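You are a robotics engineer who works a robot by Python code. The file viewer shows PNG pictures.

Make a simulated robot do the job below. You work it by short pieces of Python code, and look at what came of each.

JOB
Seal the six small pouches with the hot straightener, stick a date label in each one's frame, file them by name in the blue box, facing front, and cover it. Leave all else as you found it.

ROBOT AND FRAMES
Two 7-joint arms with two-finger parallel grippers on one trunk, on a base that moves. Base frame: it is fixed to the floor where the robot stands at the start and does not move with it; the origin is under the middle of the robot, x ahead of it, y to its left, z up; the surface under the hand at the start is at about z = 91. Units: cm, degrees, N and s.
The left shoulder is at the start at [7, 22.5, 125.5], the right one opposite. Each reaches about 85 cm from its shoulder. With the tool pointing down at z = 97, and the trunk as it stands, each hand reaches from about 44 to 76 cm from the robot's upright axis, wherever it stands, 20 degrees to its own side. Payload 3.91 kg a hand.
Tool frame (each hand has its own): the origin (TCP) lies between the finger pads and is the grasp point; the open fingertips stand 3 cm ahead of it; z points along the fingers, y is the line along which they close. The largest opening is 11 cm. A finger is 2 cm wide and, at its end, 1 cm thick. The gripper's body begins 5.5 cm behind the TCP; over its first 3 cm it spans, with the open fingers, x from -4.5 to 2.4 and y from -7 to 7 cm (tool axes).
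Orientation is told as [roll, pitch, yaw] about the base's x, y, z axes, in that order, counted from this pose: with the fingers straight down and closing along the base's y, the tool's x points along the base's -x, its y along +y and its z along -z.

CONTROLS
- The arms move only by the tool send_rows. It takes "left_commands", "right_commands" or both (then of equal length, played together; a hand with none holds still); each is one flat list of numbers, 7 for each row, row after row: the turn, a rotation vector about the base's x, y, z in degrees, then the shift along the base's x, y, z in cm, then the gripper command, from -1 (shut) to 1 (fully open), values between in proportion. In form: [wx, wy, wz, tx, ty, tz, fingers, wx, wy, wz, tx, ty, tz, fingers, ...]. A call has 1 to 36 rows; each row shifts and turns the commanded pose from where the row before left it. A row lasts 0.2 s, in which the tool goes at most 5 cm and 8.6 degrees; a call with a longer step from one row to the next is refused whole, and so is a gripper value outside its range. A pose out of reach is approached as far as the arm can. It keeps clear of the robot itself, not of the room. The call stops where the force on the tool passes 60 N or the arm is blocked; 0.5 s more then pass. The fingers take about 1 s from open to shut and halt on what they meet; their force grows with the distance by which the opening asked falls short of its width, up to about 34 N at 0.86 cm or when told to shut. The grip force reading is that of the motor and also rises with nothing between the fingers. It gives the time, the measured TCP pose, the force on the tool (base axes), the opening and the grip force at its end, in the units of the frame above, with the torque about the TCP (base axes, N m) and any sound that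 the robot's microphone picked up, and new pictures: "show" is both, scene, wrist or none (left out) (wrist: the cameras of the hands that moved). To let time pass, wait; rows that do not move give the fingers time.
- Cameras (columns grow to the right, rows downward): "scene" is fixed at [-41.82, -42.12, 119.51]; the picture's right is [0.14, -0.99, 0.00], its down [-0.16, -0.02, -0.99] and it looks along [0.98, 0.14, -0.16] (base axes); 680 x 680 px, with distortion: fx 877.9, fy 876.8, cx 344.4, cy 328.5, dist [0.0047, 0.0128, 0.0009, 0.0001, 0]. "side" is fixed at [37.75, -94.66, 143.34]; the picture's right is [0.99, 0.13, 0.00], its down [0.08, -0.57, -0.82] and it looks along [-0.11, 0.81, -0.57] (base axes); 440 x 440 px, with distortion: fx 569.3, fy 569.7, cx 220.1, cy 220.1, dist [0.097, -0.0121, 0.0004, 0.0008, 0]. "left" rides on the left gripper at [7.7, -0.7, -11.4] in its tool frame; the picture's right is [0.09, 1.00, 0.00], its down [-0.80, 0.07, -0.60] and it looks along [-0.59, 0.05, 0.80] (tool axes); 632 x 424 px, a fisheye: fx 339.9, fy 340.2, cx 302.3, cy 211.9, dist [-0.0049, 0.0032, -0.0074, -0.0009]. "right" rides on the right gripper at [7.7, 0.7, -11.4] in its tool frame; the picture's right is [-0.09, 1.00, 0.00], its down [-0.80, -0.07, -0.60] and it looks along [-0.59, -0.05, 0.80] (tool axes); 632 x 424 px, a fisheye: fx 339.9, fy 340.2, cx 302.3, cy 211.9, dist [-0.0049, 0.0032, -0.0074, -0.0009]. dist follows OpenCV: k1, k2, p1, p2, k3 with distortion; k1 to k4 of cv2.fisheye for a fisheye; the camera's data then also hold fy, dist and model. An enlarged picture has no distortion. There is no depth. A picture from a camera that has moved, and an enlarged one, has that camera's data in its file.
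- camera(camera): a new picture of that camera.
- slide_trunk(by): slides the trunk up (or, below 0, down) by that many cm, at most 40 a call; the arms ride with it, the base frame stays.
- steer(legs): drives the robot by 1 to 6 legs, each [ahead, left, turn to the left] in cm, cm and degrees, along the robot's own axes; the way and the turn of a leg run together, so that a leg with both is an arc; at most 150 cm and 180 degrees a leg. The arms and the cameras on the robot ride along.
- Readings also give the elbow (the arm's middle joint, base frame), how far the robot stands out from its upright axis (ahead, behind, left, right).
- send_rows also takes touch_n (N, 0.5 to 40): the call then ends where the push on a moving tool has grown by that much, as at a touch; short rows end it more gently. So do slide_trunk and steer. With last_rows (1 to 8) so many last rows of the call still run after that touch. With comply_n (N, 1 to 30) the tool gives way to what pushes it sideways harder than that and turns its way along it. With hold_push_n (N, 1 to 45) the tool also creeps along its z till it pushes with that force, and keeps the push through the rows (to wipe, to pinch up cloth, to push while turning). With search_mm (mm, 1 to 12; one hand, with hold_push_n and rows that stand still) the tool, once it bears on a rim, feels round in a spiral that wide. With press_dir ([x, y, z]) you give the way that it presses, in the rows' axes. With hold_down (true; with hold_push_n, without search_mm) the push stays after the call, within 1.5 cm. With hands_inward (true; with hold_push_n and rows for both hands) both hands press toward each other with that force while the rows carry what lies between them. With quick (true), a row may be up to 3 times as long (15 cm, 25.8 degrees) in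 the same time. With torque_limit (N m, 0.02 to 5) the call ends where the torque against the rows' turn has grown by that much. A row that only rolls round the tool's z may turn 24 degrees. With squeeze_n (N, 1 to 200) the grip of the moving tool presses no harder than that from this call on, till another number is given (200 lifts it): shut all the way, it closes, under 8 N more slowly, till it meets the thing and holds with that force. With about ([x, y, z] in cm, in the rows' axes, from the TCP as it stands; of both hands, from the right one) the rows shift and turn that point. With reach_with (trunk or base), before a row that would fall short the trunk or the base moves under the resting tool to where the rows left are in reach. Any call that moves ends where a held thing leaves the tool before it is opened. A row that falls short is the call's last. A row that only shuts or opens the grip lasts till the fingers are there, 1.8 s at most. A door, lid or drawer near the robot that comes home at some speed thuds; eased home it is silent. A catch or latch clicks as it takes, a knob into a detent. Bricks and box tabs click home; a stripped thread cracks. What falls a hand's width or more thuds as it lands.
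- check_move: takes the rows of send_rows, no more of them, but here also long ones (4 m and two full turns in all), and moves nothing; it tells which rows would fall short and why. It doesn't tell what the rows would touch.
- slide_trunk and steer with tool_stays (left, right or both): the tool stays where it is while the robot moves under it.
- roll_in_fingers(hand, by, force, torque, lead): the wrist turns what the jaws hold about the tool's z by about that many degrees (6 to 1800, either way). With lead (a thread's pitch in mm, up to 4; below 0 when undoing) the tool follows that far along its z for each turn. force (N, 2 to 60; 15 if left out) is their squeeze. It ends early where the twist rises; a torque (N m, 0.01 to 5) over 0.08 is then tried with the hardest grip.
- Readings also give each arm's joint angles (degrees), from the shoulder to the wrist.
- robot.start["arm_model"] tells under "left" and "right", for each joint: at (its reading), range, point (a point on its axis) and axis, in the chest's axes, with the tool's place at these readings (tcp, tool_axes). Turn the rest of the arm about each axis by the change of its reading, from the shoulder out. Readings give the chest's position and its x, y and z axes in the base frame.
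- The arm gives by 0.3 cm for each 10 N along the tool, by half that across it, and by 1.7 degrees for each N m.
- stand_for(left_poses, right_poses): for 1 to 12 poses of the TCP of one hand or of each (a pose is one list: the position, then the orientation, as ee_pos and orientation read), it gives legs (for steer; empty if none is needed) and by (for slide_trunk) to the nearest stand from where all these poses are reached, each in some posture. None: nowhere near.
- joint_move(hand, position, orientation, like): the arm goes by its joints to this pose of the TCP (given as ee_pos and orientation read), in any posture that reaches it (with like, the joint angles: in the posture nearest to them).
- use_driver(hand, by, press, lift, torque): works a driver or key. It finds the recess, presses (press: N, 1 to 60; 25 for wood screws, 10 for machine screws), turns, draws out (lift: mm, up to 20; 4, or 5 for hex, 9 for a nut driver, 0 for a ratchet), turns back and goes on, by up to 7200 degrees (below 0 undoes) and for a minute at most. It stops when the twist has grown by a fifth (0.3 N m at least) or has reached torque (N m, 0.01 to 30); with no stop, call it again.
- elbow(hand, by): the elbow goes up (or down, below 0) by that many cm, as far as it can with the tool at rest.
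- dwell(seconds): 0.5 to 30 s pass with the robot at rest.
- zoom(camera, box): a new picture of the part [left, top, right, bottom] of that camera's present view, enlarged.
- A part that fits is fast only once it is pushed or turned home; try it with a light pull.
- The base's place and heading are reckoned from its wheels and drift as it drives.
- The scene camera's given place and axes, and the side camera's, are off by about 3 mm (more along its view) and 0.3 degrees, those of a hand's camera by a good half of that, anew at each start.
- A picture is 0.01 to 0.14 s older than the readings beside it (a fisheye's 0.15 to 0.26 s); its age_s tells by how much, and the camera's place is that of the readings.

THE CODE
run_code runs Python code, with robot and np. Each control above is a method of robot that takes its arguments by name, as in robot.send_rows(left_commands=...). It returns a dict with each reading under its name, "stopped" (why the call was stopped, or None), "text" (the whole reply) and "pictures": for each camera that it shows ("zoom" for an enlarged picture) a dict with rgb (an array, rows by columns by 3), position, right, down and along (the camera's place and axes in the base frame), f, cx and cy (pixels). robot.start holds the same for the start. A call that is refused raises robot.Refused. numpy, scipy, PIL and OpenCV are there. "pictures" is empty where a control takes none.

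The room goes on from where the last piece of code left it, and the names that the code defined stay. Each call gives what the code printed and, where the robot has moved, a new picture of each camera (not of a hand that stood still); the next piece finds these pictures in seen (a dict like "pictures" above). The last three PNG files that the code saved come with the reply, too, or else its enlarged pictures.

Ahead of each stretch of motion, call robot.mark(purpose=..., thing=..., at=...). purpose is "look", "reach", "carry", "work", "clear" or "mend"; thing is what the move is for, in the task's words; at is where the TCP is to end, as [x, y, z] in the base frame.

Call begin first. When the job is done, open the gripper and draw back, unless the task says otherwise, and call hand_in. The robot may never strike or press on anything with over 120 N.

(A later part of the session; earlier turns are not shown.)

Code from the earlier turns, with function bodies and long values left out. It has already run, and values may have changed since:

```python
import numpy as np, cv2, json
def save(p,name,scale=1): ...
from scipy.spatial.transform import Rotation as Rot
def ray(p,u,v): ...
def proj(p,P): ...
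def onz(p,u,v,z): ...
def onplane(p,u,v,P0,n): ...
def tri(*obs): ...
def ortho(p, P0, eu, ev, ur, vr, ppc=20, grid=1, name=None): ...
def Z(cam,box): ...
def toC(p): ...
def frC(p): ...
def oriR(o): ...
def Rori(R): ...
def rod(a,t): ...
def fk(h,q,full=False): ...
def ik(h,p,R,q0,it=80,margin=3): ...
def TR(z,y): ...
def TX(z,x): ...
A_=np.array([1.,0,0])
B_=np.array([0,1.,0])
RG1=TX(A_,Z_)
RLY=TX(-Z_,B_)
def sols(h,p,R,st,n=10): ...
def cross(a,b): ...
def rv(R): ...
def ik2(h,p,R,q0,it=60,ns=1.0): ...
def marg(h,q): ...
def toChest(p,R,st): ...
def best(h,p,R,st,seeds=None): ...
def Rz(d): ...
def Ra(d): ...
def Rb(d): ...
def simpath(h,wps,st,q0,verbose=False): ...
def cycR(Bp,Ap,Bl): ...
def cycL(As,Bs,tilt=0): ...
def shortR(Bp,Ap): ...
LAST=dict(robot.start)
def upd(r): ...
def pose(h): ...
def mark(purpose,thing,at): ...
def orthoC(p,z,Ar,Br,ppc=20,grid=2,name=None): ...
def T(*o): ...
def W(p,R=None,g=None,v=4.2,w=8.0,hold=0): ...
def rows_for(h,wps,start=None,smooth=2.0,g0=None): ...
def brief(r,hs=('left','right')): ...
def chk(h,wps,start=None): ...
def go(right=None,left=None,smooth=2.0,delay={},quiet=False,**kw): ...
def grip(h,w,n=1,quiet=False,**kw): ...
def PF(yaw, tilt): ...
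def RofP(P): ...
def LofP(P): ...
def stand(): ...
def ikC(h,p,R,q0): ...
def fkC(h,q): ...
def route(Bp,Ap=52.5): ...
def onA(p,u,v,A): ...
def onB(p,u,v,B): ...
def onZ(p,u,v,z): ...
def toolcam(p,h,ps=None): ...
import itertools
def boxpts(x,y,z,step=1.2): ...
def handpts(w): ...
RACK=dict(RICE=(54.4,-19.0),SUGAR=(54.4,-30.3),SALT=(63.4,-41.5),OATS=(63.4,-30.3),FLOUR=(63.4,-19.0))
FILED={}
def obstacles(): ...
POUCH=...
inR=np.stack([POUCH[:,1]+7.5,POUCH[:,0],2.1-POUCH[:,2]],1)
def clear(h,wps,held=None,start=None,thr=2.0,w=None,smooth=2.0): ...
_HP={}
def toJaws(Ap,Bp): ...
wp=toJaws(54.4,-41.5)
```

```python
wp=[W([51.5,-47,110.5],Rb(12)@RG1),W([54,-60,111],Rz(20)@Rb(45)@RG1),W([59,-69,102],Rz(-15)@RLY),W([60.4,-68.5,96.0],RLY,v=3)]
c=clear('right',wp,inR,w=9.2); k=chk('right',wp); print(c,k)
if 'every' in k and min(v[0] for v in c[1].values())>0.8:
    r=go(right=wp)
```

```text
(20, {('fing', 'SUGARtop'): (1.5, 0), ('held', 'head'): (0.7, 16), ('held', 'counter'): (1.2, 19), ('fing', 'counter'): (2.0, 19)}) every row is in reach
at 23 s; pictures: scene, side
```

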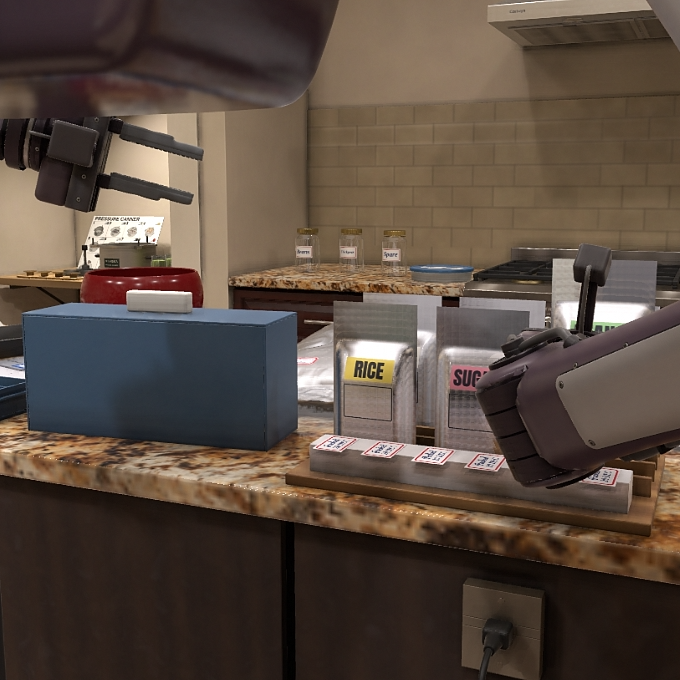

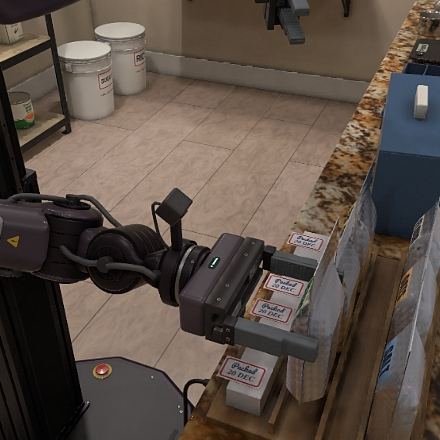

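```python
wp=[W([51.5,-47,110.5],Rb(12)@RG1),W([54,-60,111],Rz(25)@Rb(45)@RG1),W([59.5,-69,103.5],Rz(-8)@RLY),W([60.4,-68.7,96.0],RLY,v=3)]
c=clear('right',wp,inR,w=9.2); k=chk('right',wp); print(c,k)
if 'every' in k and min(v[0] for v in c[1].values())>0.8:
    r=go(right=wp)
```

```text
(21, {('fing', 'SUGARtop'): (1.5, 0), ('held', 'head'): (1.6, 17), ('held', 'counter'): (1.2, 20)}) every row is in reach
t=29.7 stopped=None
 r p=[ 60.09 -68.67  96.  ] z=[-0.  0. -1.] x=[0. 1. 0.] w=9.16 gf=17.0 F=[ 0.8  0.  -1.2] M=[0.07 0.03 0.01] q=[  75   29 -135   21  -50   40 -168] H=142.0
 right joints allow a turn about the tool's z of: [340.0, -10.0]
at 30 s; pictures: scene, right, side
```

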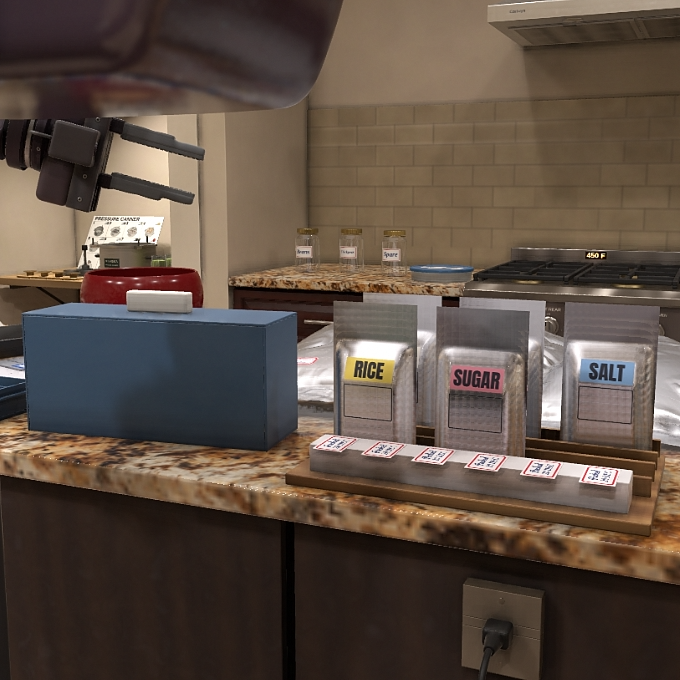

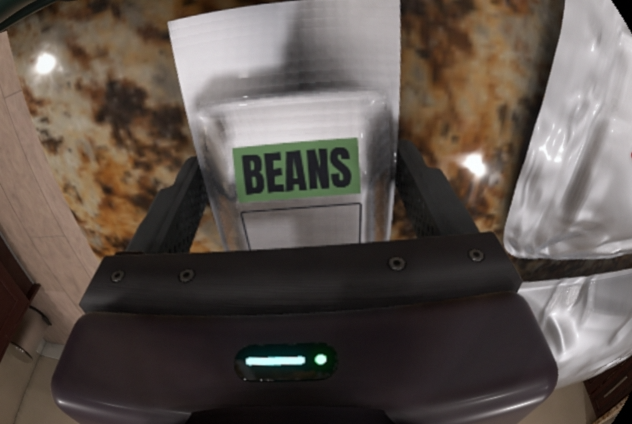

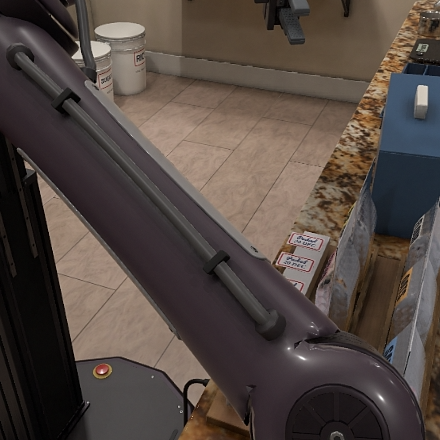

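```python
z=Z('left',[200,55,290,175])
def overlay(p,items,name='a.png'):
    im=p['rgb'].copy()
    for pts,col in items:
        q=proj(p,frC(np.array(pts,float)))
        cv2.polylines(im,[np.round(q*16).astype(np.int32)],True,col,1,cv2.LINE_AA,4)
    save(im,name)
def rectR(x0,x1,y0,y1,z,h='right'):
    p,R=pose(h); return [p+R@np.array(v,float) for v in [(x0,y0,z),(x0,y1,z),(x1,y1,z),(x1,y0,z)]]
plate=[(54.7,-53.7,92.7),(66,-53.7,92.7),(66,-58.7,92.7),(54.7,-58.7,92.7)]
overlay(z,[(plate,(255,0,0)),(rectR(-8.5,7.5,-4.6,4.6,2.1),(0,255,0))])
```

```text
at 30 s; pictures: a.png
```

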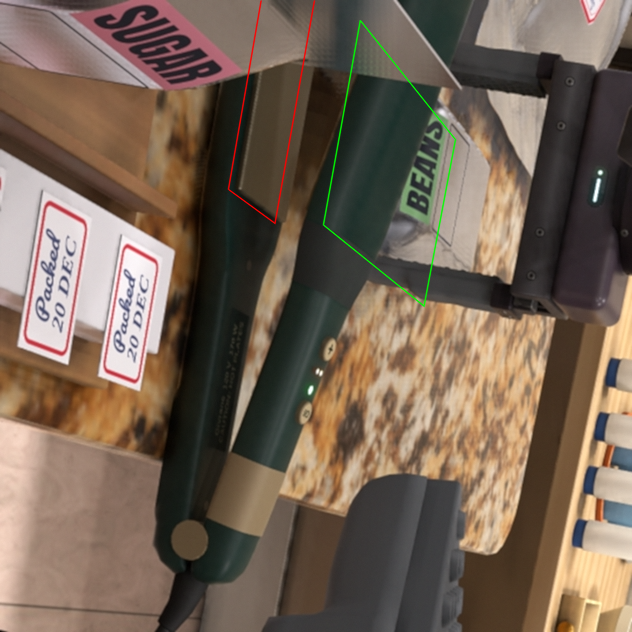

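```python
mark('carry','BEANS pouch',[60.35,-63.1,94.8])
r=go(right=[W([60.35,-63.1,95.6],RLY,v=2.5)])
r=go(right=[W([60.35,-63.1,94.4],RLY,v=0.25)],smooth=0.5,touch_n=2.0)
z=Z('left',[215,60,275,130])
```

```text
t=31.2 stopped=None
 r p=[ 60.52 -63.    95.51] z=[ 0.   -0.01 -1.  ] x=[-0.01  1.   -0.01] w=9.16 gf=16.6 F=[ 0.   0.3 -2.3] M=[ 0.05 -0.03  0.02] q=[  78   32 -127   35  -54   27 -165] H=142.0
 right joints allow a turn about the tool's z of: [360.0, -20.0]
t=32.8 stopped=stopped in row 6 (right hand): the force on the tool changed by as much as was asked; the commanded pose now lies on the row's line, as far along as the tool got
 r p=[ 60.33 -63.1   94.99] z=[-0.01  0.   -1.  ] x=[0. 1. 0.] w=9.16 gf=16.6 F=[ 0.3  0.1 -0.9] M=[ 0.05 -0.02 -0.01] q=[  77   31 -127   33  -53   28 -165] H=142.0
 right joints allow a turn about the tool's z of: [360.0, -20.0] | stopped in row 6 (right hand): the force on the tool changed by as much as was asked; the commanded pose now lies on the row's line, as far along as the tool got
 !! right off target by [-0.02  0.    0.59]
at 33 s; pictures: scene, right, side, 074_zoom.png
```

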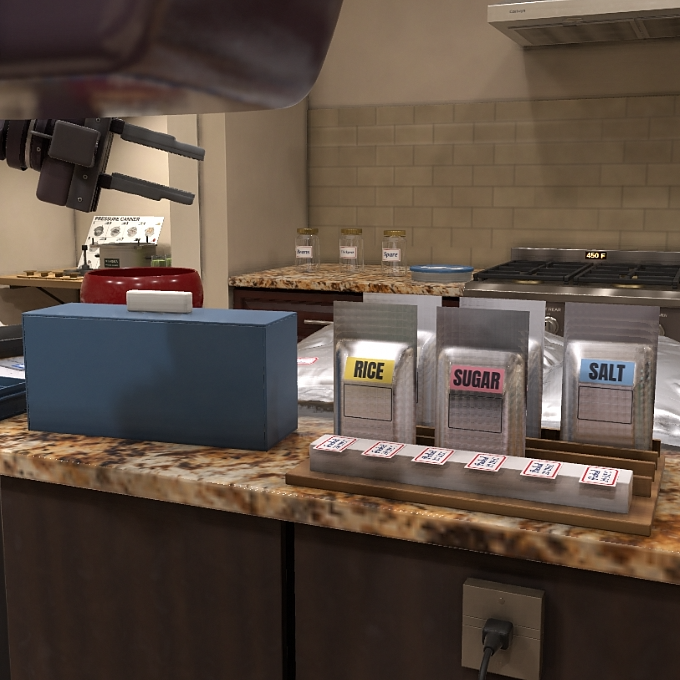

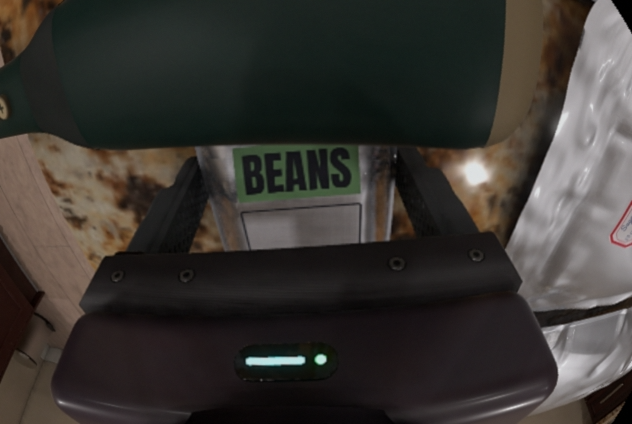

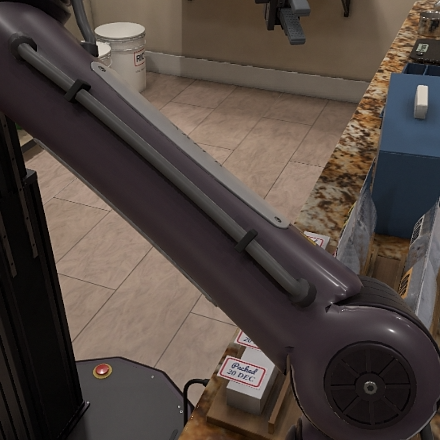

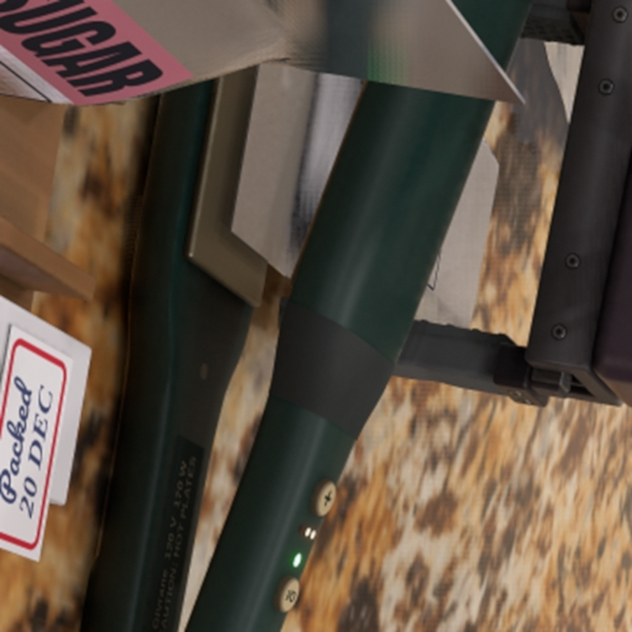

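```python
print(onZ(z,189,257,92.9),onZ(z,258,307,92.9),onZ(z,232,231,93.0))
RPR=Ra(8)@RLY; tz=RPR[:,2]
def tipat(p): return np.array(p,float)-3*tz
up=[W([60.35,-63.1,99.5],RLY,g=11,v=3.5),W([60.2,-62.3,104.3],RLY,g=0,v=3),W(tipat([59.9,-56.3,101.3]),RPR,v=2.0),W(tipat([59.9,-56.3,99.3]),RPR,v=1.5)]
rowsup,_=rows_for('right',up,g0=11); 
mark('clear','BEANS pouch',[60.35,-63.1,99.5])
r=grip('right',11,quiet=True)
mark('reach','straightener',tipat([59.9,-56.3,99.3]))
r=go(right=up,smooth=1.5)
mark('work','straightener',tipat([60.5,-56.3,94.6]))
r=go(right=[W(tipat([60.4,-56.3,95.4]),RPR,v=0.8)],smooth=0.5,touch_n=18)
za=Z('left',[215,60,275,130])
```

```text
[ 54.9  -53.79  92.9 ] [ 54.93 -58.75  92.9 ] [ 56.29 -55.93  93.  ]
t=36.5 stopped=None
 r p=[ 60.02 -56.89 102.44] z=[-0.    0.14 -0.99] x=[0.   0.99 0.14] w=6.99 gf=0.4 F=[ 0.9 -0.3  1.7] M=[-0.02 -0.11 -0.01] q=[  89   41 -120   55  -60   24 -160] H=141.9
 right joints allow a turn about the tool's z of: [350.0, -30.0]
t=38.7 stopped=None
 r p=[ 60.37 -56.75  98.23] z=[ 0.    0.14 -0.99] x=[-0.01  0.99  0.14] w=1.63 gf=0.0 F=[ 0.3 -0.1  2.6] M=[-0.03  0.01  0.04] q=[  83   37 -121   48  -56   25 -161] H=141.9
 right joints allow a turn about the tool's z of: [360.0, -30.0] | heard: click
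at 39 s; pictures: scene, right, side, 079_zoom.png
```

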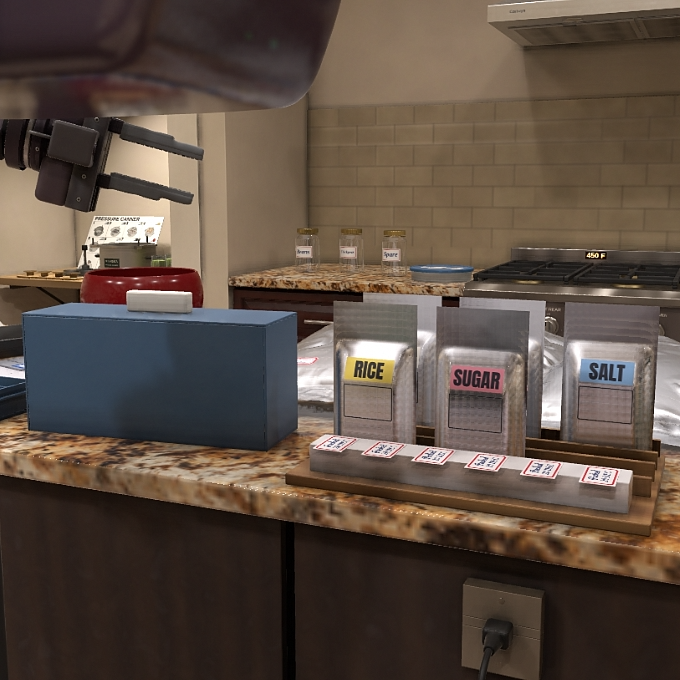

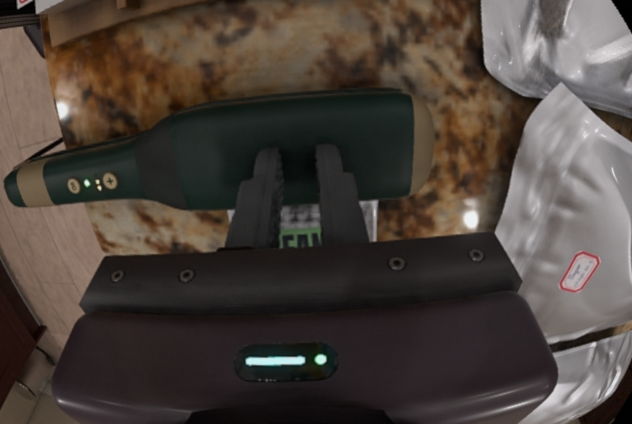

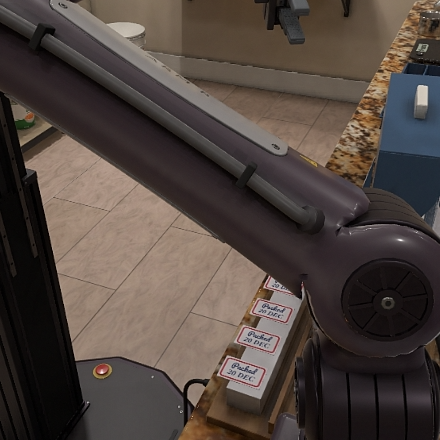

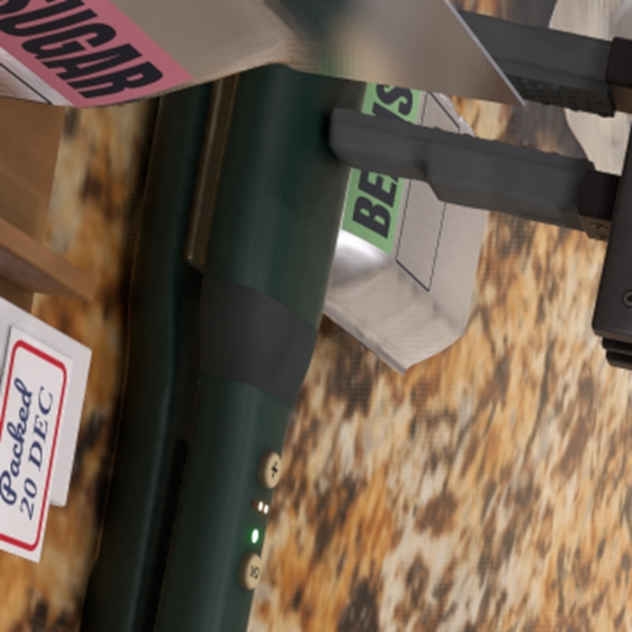

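```python
r=upd(robot.send_rows(right_commands=[0,0,0,0,0,0,-1]*15,hold_push_n=15)); brief(r,['right'])
mark('clear','straightener',tipat([59.9,-56.3,100.5]))
r=go(right=[W(tipat([59.9,-56.3,100.8]),RPR,v=3)],smooth=1)
za=Z('left',[215,60,275,130])
```

```text
t=42.5 stopped=None
 r p=[ 60.39 -56.65  98.05] z=[ 0.    0.13 -0.99] x=[-0.    0.99  0.13] w=0.00 gf=1.1 F=[-1.1 -3.7 15. ] M=[-0.18  0.11  0.01] q=[  82   36 -121   46  -56   26 -161] H=141.9
 right joints allow a turn about the tool's z of: [360.0, -30.0]
t=43.6 stopped=None
 r p=[ 60.   -56.55 103.46] z=[-0.    0.15 -0.99] x=[-0.    0.99  0.15] w=0.00 gf=0.8 F=[ 0.7 -0.  -0.4] M=[-0.02  0.03  0.02] q=[  90   41 -120   56  -61   24 -160] H=141.9
 right joints allow a turn about the tool's z of: [350.0, -30.0]
 !! right off target by [ 0.1   0.17 -0.31]
at 44 s; pictures: scene, right, side, 083_zoom.png
```

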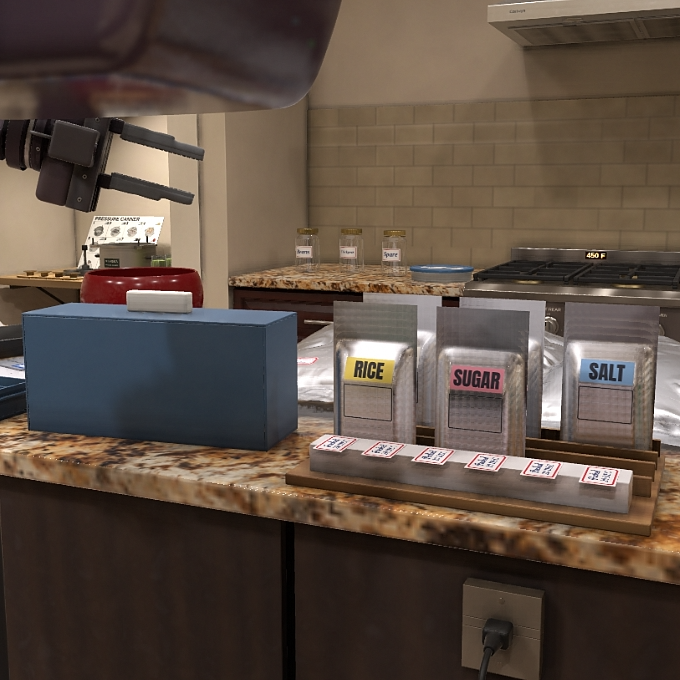

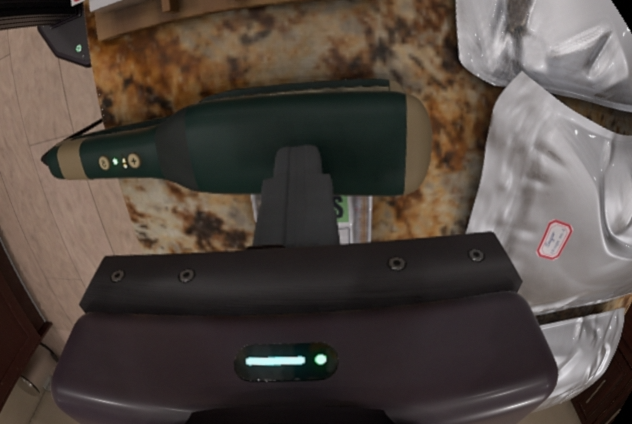

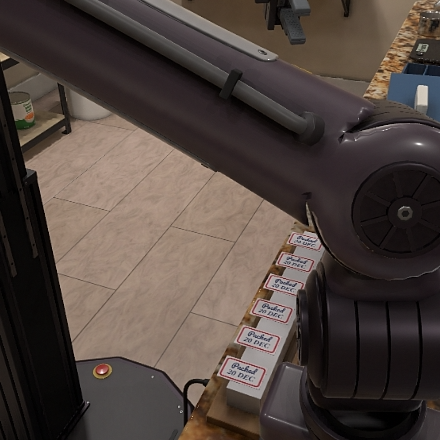

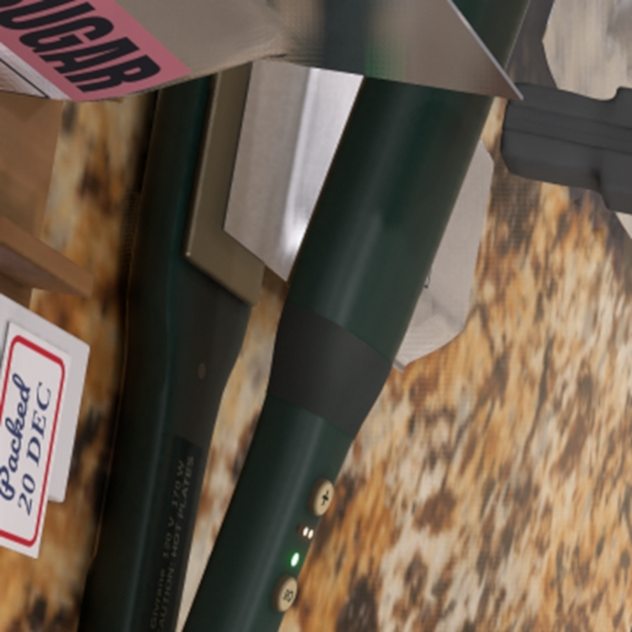

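```python
za=Z('left',[232,62,262,96])
```

```text
at 44 s; pictures: 085_zoom.png
```

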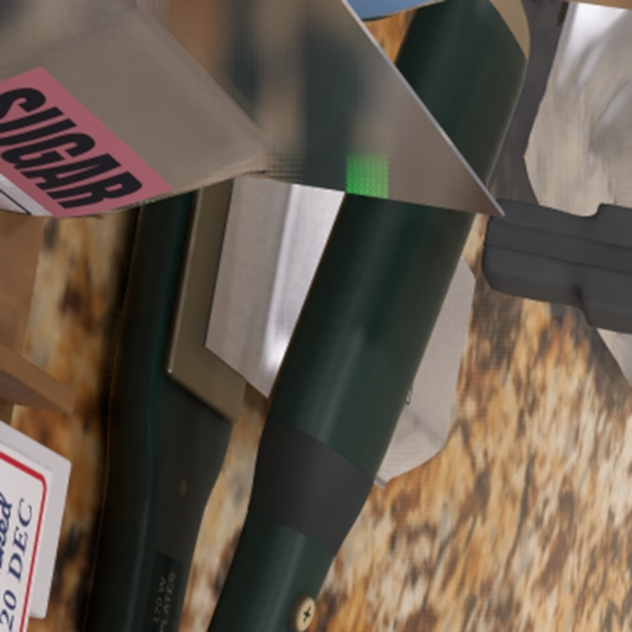

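```python
mark('reach','BEANS pouch',[60.4,-63.1,94.9])
r=go(right=[W([60.4,-63.1,103],RLY,g=11,v=2.2),W([60.4,-63.1,100],RLY,v=1.5)],smooth=1.5)
if LAST['right_grip_width']>10.6:
    r=go(right=[W([60.4,-63.1,94.9],RLY,v=2.2)],smooth=1.5)
    mark('work','BEANS pouch',[60.4,-63.1,94.9])
    r=grip('right',0,squeeze_n=18)
    mark('carry','BEANS pouch',[60.4,-68.7,96.0])
    r=go(right=[W([60.4,-63.6,95.6],RLY,v=1),W([60.4,-68.7,96.0],RLY,v=3)],smooth=1.5)
    za=Z('right',[160,0,420,160])
```

```text
t=46.0 stopped=None
 r p=[ 60.39 -63.31  99.82] z=[ 0.01 -0.   -1.  ] x=[-0.  1. -0.] w=10.98 gf=0.0 F=[ 0.8  0.8 -1.2] M=[ 0.02 -0.03 -0.02] q=[  85   37 -126   44  -58   24 -165] H=141.9
 right joints allow a turn about the tool's z of: [360.0, -20.0]
t=47.4 stopped=None
 r p=[ 60.44 -62.92  94.84] z=[-0. -0. -1.] x=[ 0.  1. -0.] w=10.98 gf=0.0 F=[ 0.6 -0.5  0.4] M=[-0.02 -0.01 -0.01] q=[  77   31 -128   33  -53   28 -164] H=141.9
 right joints allow a turn about the tool's z of: [350.0, -20.0]
t=49.3 stopped=None
 r p=[ 60.41 -62.92  94.83] z=[-0.  0. -1.] x=[0. 1. 0.] w=9.16 gf=16.8 F=[-0.   0.8  0.2] M=[ 0.02 -0.03  0.01] q=[  77   31 -128   33  -53   28 -164] H=141.9
 right joints allow a turn about the tool's z of: [360.0, -20.0]
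t=51.5 stopped=None
 r p=[ 60.45 -68.85  95.85] z=[ 0. -0. -1.] x=[ 0.  1. -0.] w=9.16 gf=16.9 F=[-0.2  0.1 -1.8] M=[ 0.03  0.02 -0.03] q=[  74   29 -138   20  -47   42 -165] H=141.9
 right joints allow a turn about the tool's z of: [340.0, -10.0]
at 51 s; pictures: scene, right, side, 090_zoom.png
```

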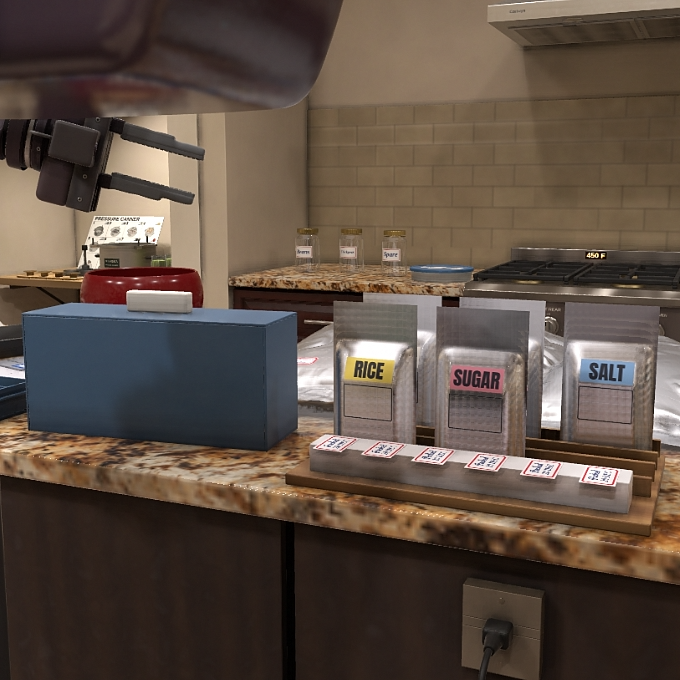

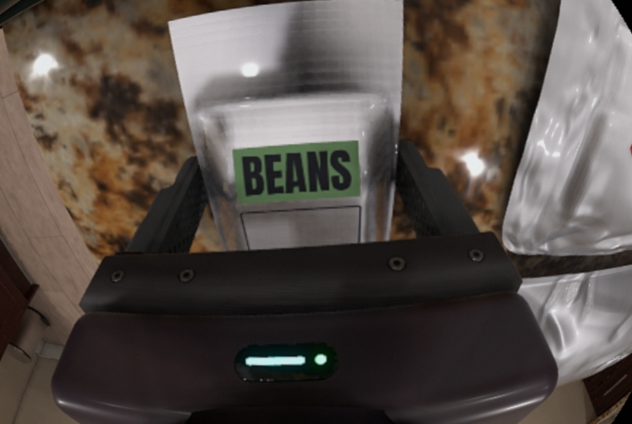

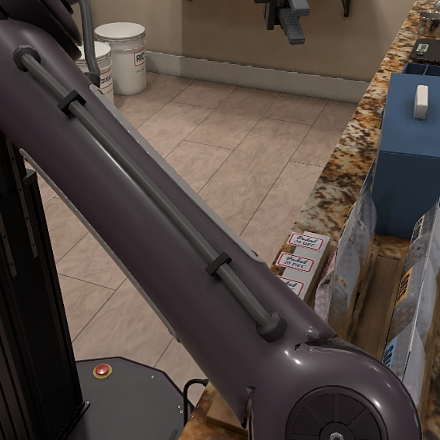

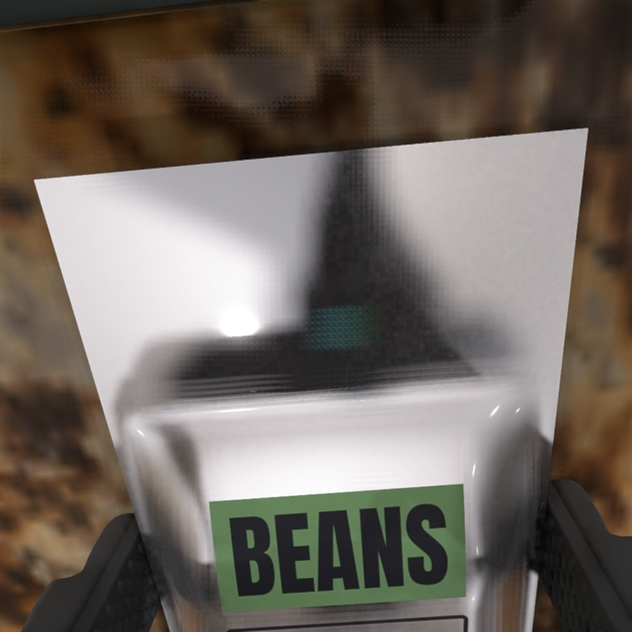

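```python
za=Z('side',[366,215,440,290]); zb=Z('right',[165,0,275,105]); zc_=Z('scene',[555,295,668,408])
```

```text
at 51 s; pictures: 092_zoom.png, 093_zoom.png, 094_zoom.png
```

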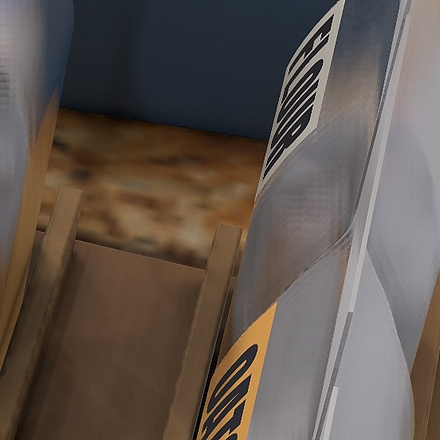

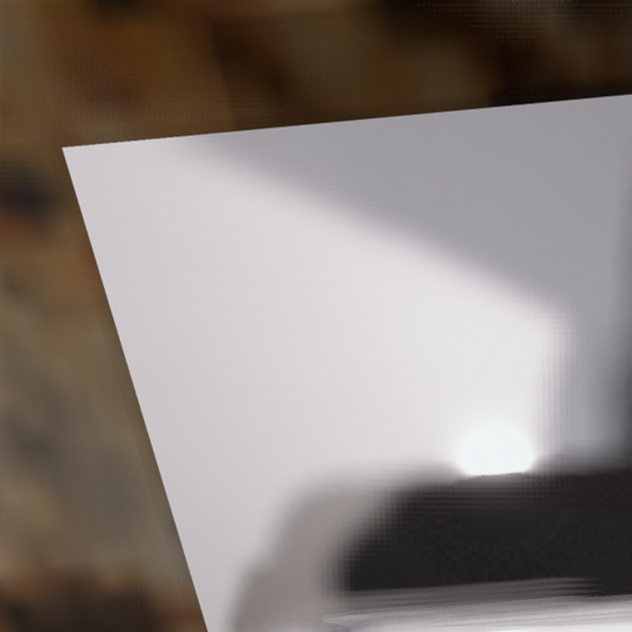

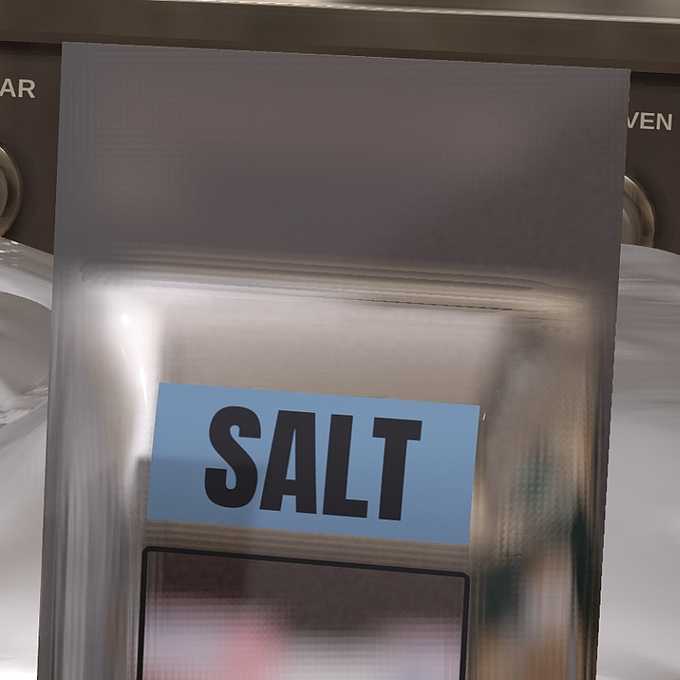

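```python
za=Z('right',[160,0,420,250]); t=toolcam(za,'right')
ortho(t,[0,0,2.1],B_,A_,(-6,6),(-2,9),ppc=55,grid=1,name='a.png')
zb=Z('left',[215,55,300,135]); save(zb,'b.png')
```

```text
at 51 s; pictures: a.png, b.png
```

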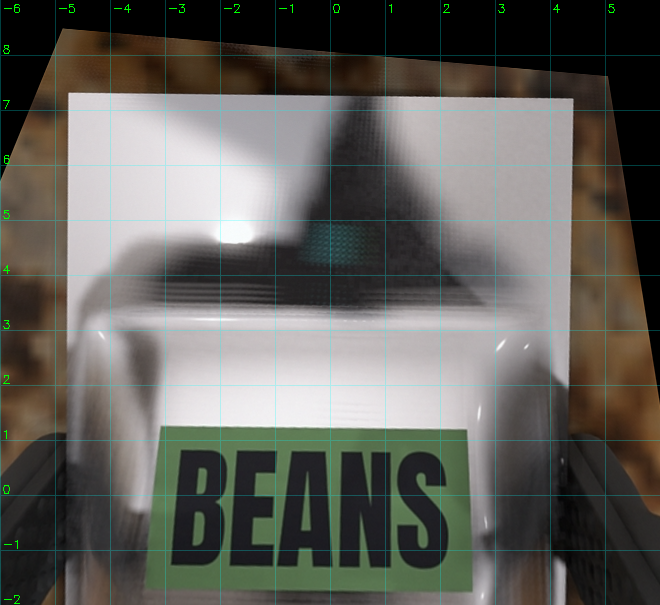

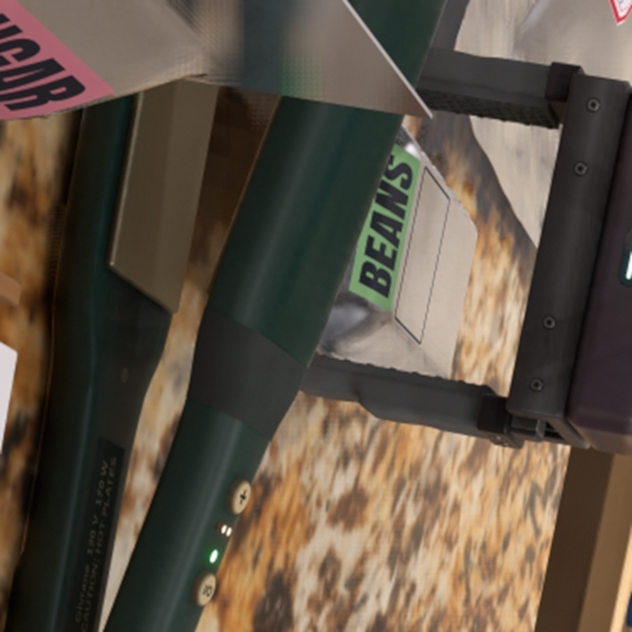

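```python
def press(F,nrows,B=-56.3,A=60.0,lift=True):
    mark('work','straightener',tipat([A+0.5,B,95.0]))
    r=go(right=[W(tipat([A+0.5,B,95.3]),RPR,v=1.3)],smooth=1,quiet=True); 
    if 'heard' in r['text']: print([l for l in r['text'].split('\n') if 'heard' in l])
    r=upd(robot.send_rows(right_commands=[0,0,0,0,0,0,-1]*nrows,hold_push_n=F)); brief(r,['right'])
    if lift:
        mark('clear','straightener',tipat([A,B,100.5]))
        r=go(right=[W(tipat([A,B,100.8]),RPR,v=3)],smooth=1)
def toHead(Ap,Bp,A=60.0,B=-56.3):
    mark('clear','pouch',[Ap,Bp,99.5])
    r=grip('right',11,quiet=True,squeeze_n=200)
    mark('reach','straightener',tipat([A,B,99.3]))
    return go(right=[W([Ap,Bp,99.5],RLY,g=11,v=3.5),W([Ap-0.1,Bp+0.7,104.3],RLY,g=0,v=3),W(tipat([A,B,101.3]),RPR,v=2.0),W(tipat([A,B,99.3]),RPR,v=1.5)],smooth=1.5)
mark('mend','BEANS pouch',[60.2,-62.45,94.9])
r=go(right=[W([60.2,-62.45,95.5],RLY,v=2.5),W([60.2,-62.45,94.9],RLY,v=0.5)],smooth=1)
zb=Z('left',[215,60,275,130])
toHead(60.2,-62.45)
press(25,15,B=-56.6)
za=Z('left',[215,60,275,130])
```

```text
t=53.3 stopped=None
 r p=[ 60.18 -62.36  94.92] z=[-0.  0. -1.] x=[0. 1. 0.] w=9.16 gf=16.3 F=[-0.6  0.2 -1.3] M=[ 0.07  0.03 -0.01] q=[  79   32 -128   36  -52   27 -162] H=141.9
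 right joints allow a turn about the tool's z of: [360.0, -20.0]
t=56.2 stopped=None
 r p=[ 59.98 -56.59 102.27] z=[-0.    0.13 -0.99] x=[0.   0.99 0.13] w=0.01 gf=25.9 F=[ 0.4 -0.7 -0.5] M=[ 0.   -0.01 -0.01] q=[  90   40 -122   56  -59   24 -159] H=141.9
 right joints allow a turn about the tool's z of: [350.0, -30.0]
['heard: click']
t=60.7 stopped=None
 r p=[ 60.59 -57.08  98.12] z=[ 0.01  0.14 -0.99] x=[0.   0.99 0.14] w=0.01 gf=26.7 F=[-4.3 -1.5 25.2] M=[-0.19  0.12  0.  ] q=[  82   35 -124   45  -54   28 -160] H=142.0
 right joints allow a turn about the tool's z of: [360.0, -30.0]
t=61.9 stopped=None
 r p=[ 60.04 -56.85 102.35] z=[-0.    0.15 -0.99] x=[0.   0.99 0.15] w=0.01 gf=26.6 F=[-0.3 -1.   0.5] M=[ 0.01 -0.01  0.06] q=[  90   41 -122   56  -59   25 -159] H=142.0
 right joints allow a turn about the tool's z of: [350.0, -30.0]
 !! right off target by [ 0.04  0.17 -1.42]
at 62 s; pictures: scene, right, side, 098_zoom.png, 104_zoom.png
```

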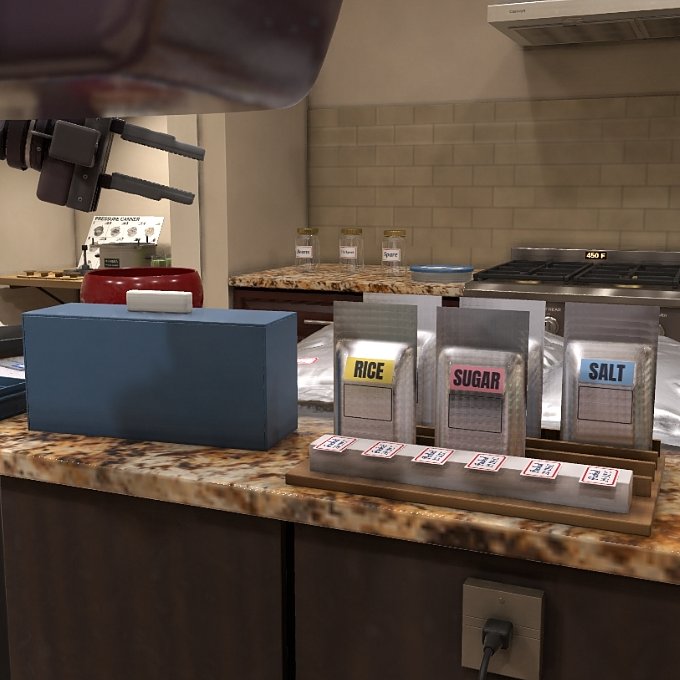

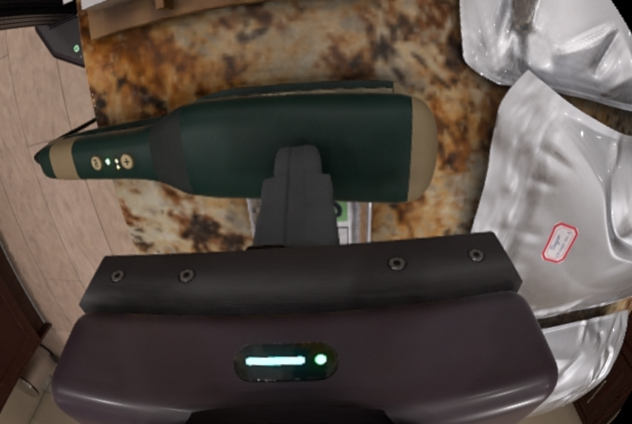

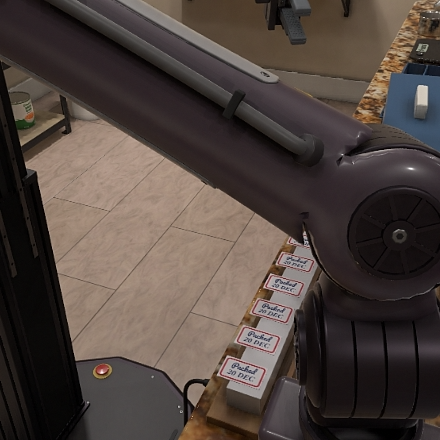

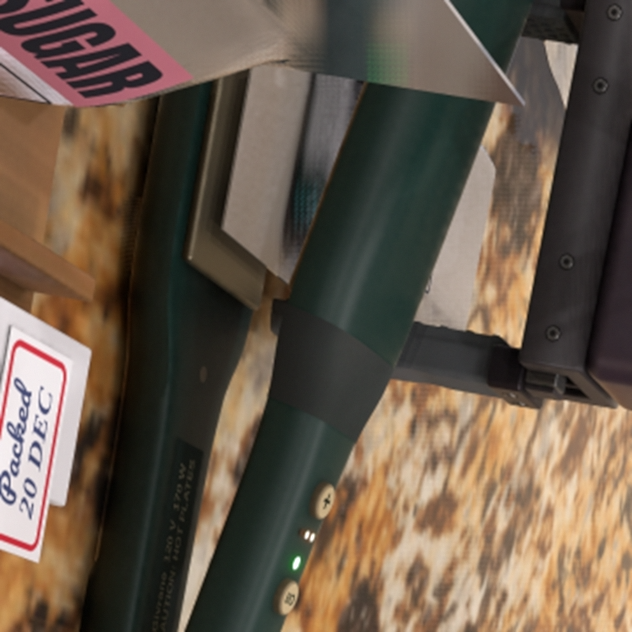

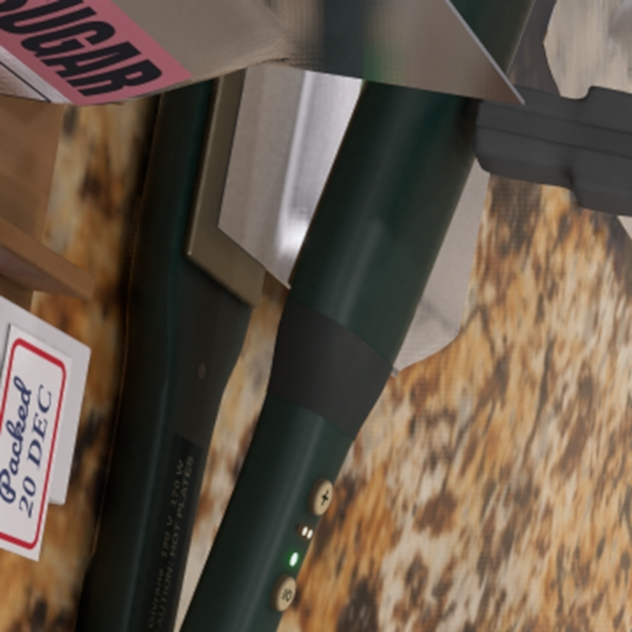

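```python
za=Z('left',[232,62,262,96]); zb=Z('right',[60,120,170,200]); zc_=Z('left',[205,100,255,160])
```

```text
at 62 s; pictures: 106_zoom.png, 107_zoom.png, 108_zoom.png
```

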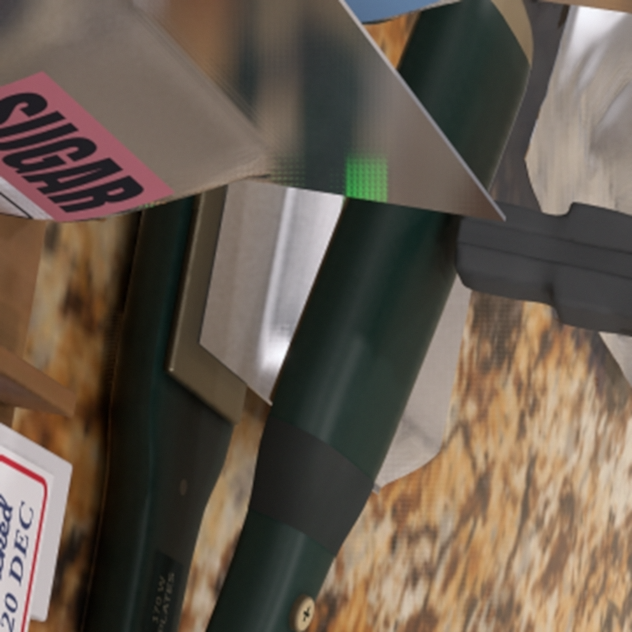

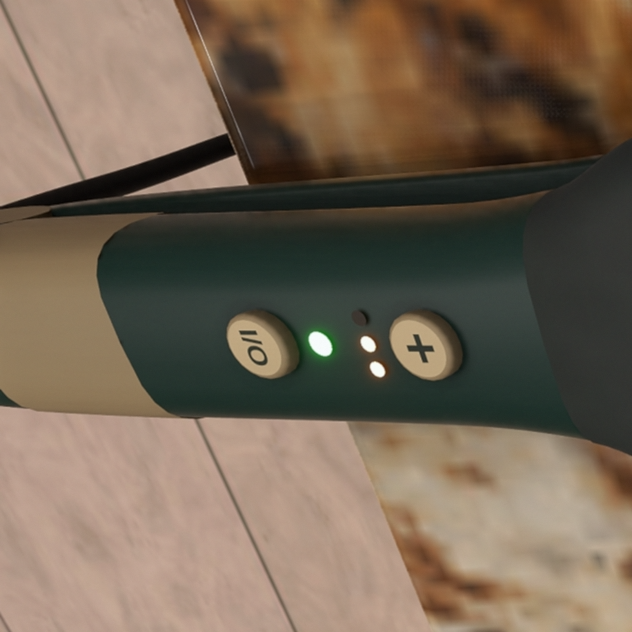

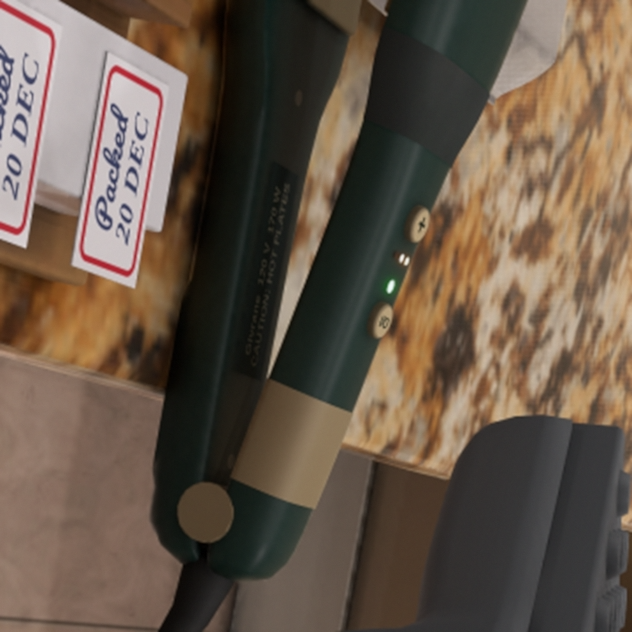

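```python
press(18,30,B=-56.5)
za=Z('left',[232,62,262,96])
```

```text
!! right off target by [-0.05  0.17  0.32]
['heard: click']
t=69.4 stopped=None
 r p=[ 60.41 -56.85  98.04] z=[ 0.    0.13 -0.99] x=[-0.    0.99  0.13] w=0.01 gf=26.3 F=[-1.9 -2.2 18.1] M=[-0.17  0.05  0.  ] q=[  83   35 -124   46  -54   27 -160] H=141.9
 right joints allow a turn about the tool's z of: [360.0, -30.0]
t=70.5 stopped=None
 r p=[ 60.17 -56.63 102.9 ] z=[ 0.    0.15 -0.99] x=[-0.01  0.99  0.15] w=0.01 gf=26.4 F=[1.  0.1 0.2] M=[ 0.05 -0.02  0.  ] q=[  90   41 -122   56  -59   25 -159] H=142.0
 right joints allow a turn about the tool's z of: [350.0, -30.0]
 !! right off target by [ 0.17  0.29 -0.87]
at 70 s; pictures: scene, right, side, 112_zoom.png
```

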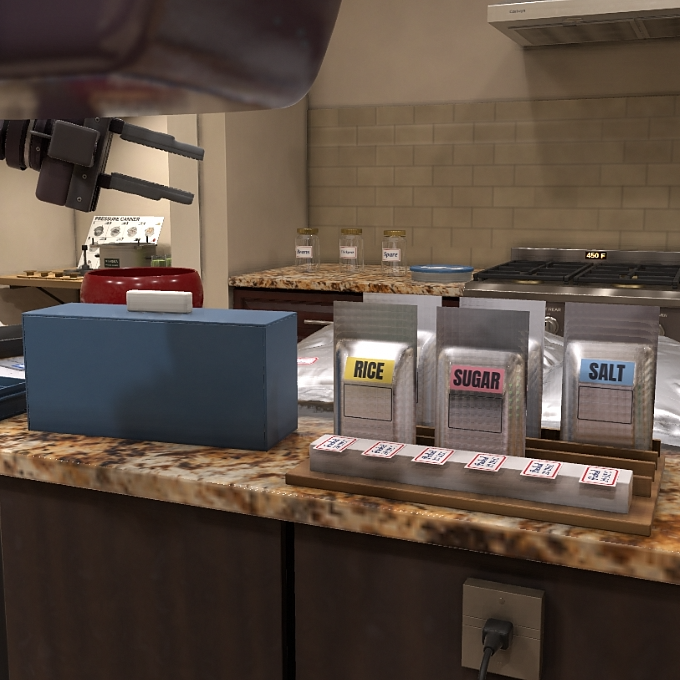

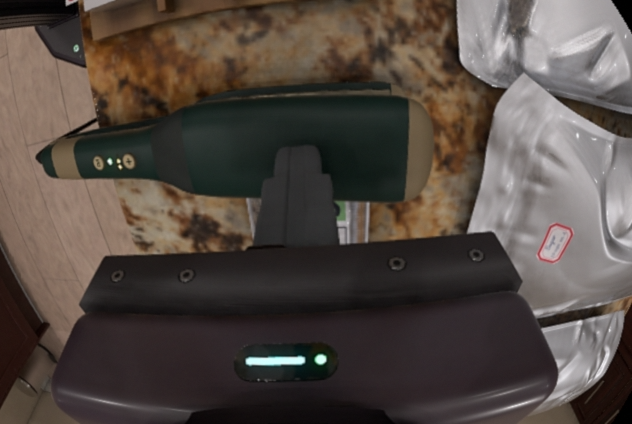

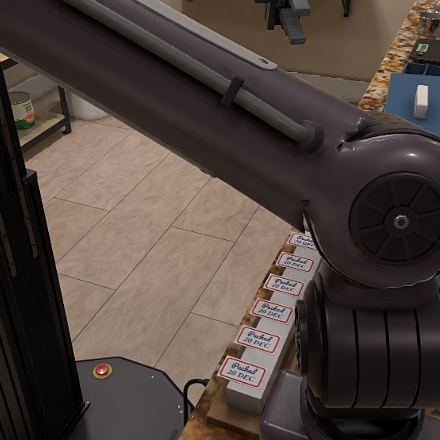

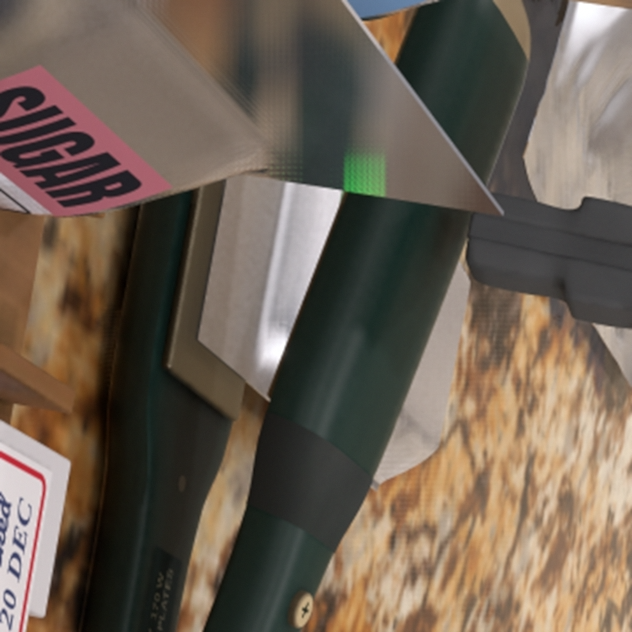

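```python
def regrasp(Ap=60.2,Bp=-62.45):
    mark('reach','pouch',[Ap,Bp,94.9])
    r=go(right=[W([Ap,Bp-0.3,103.2],RLY,g=11,v=2.2),W([Ap,Bp,100],RLY,v=1.5),W([Ap,Bp,94.9],RLY,v=2.2)],smooth=1.5,quiet=True)
    mark('work','pouch',[Ap,Bp,94.9])
    r=grip('right',0,squeeze_n=18)
    mark('carry','pouch',[60.4,-68.7,96.0])
    r=go(right=[W([Ap,Bp-0.5,95.6],RLY,v=1),W([60.4,-68.7,96.0],RLY,v=3)],smooth=1.5)
regrasp()
za=Z('right',[160,0,420,160])
```

```text
t=74.0 stopped=None
 r p=[ 60.03 -62.64  94.9 ] z=[-0.  0. -1.] x=[ 0.  1. -0.] w=9.17 gf=16.1 F=[ 0.3 -1.2 -0.3] M=[0.02 0.05 0.02] q=[  79   32 -129   37  -52   27 -162] H=142.0
 right joints allow a turn about the tool's z of: [360.0, -20.0]
t=76.1 stopped=None
 r p=[ 60.31 -68.66  95.98] z=[-0.  0. -1.] x=[0. 1. 0.] w=9.17 gf=16.2 F=[-0.1  0.1 -1.1] M=[ 0.05  0.   -0.01] q=[  76   29 -137   22  -49   41 -166] H=141.9
 right joints allow a turn about the tool's z of: [340.0, -10.0]
at 76 s; pictures: scene, right, side, 117_zoom.png
```

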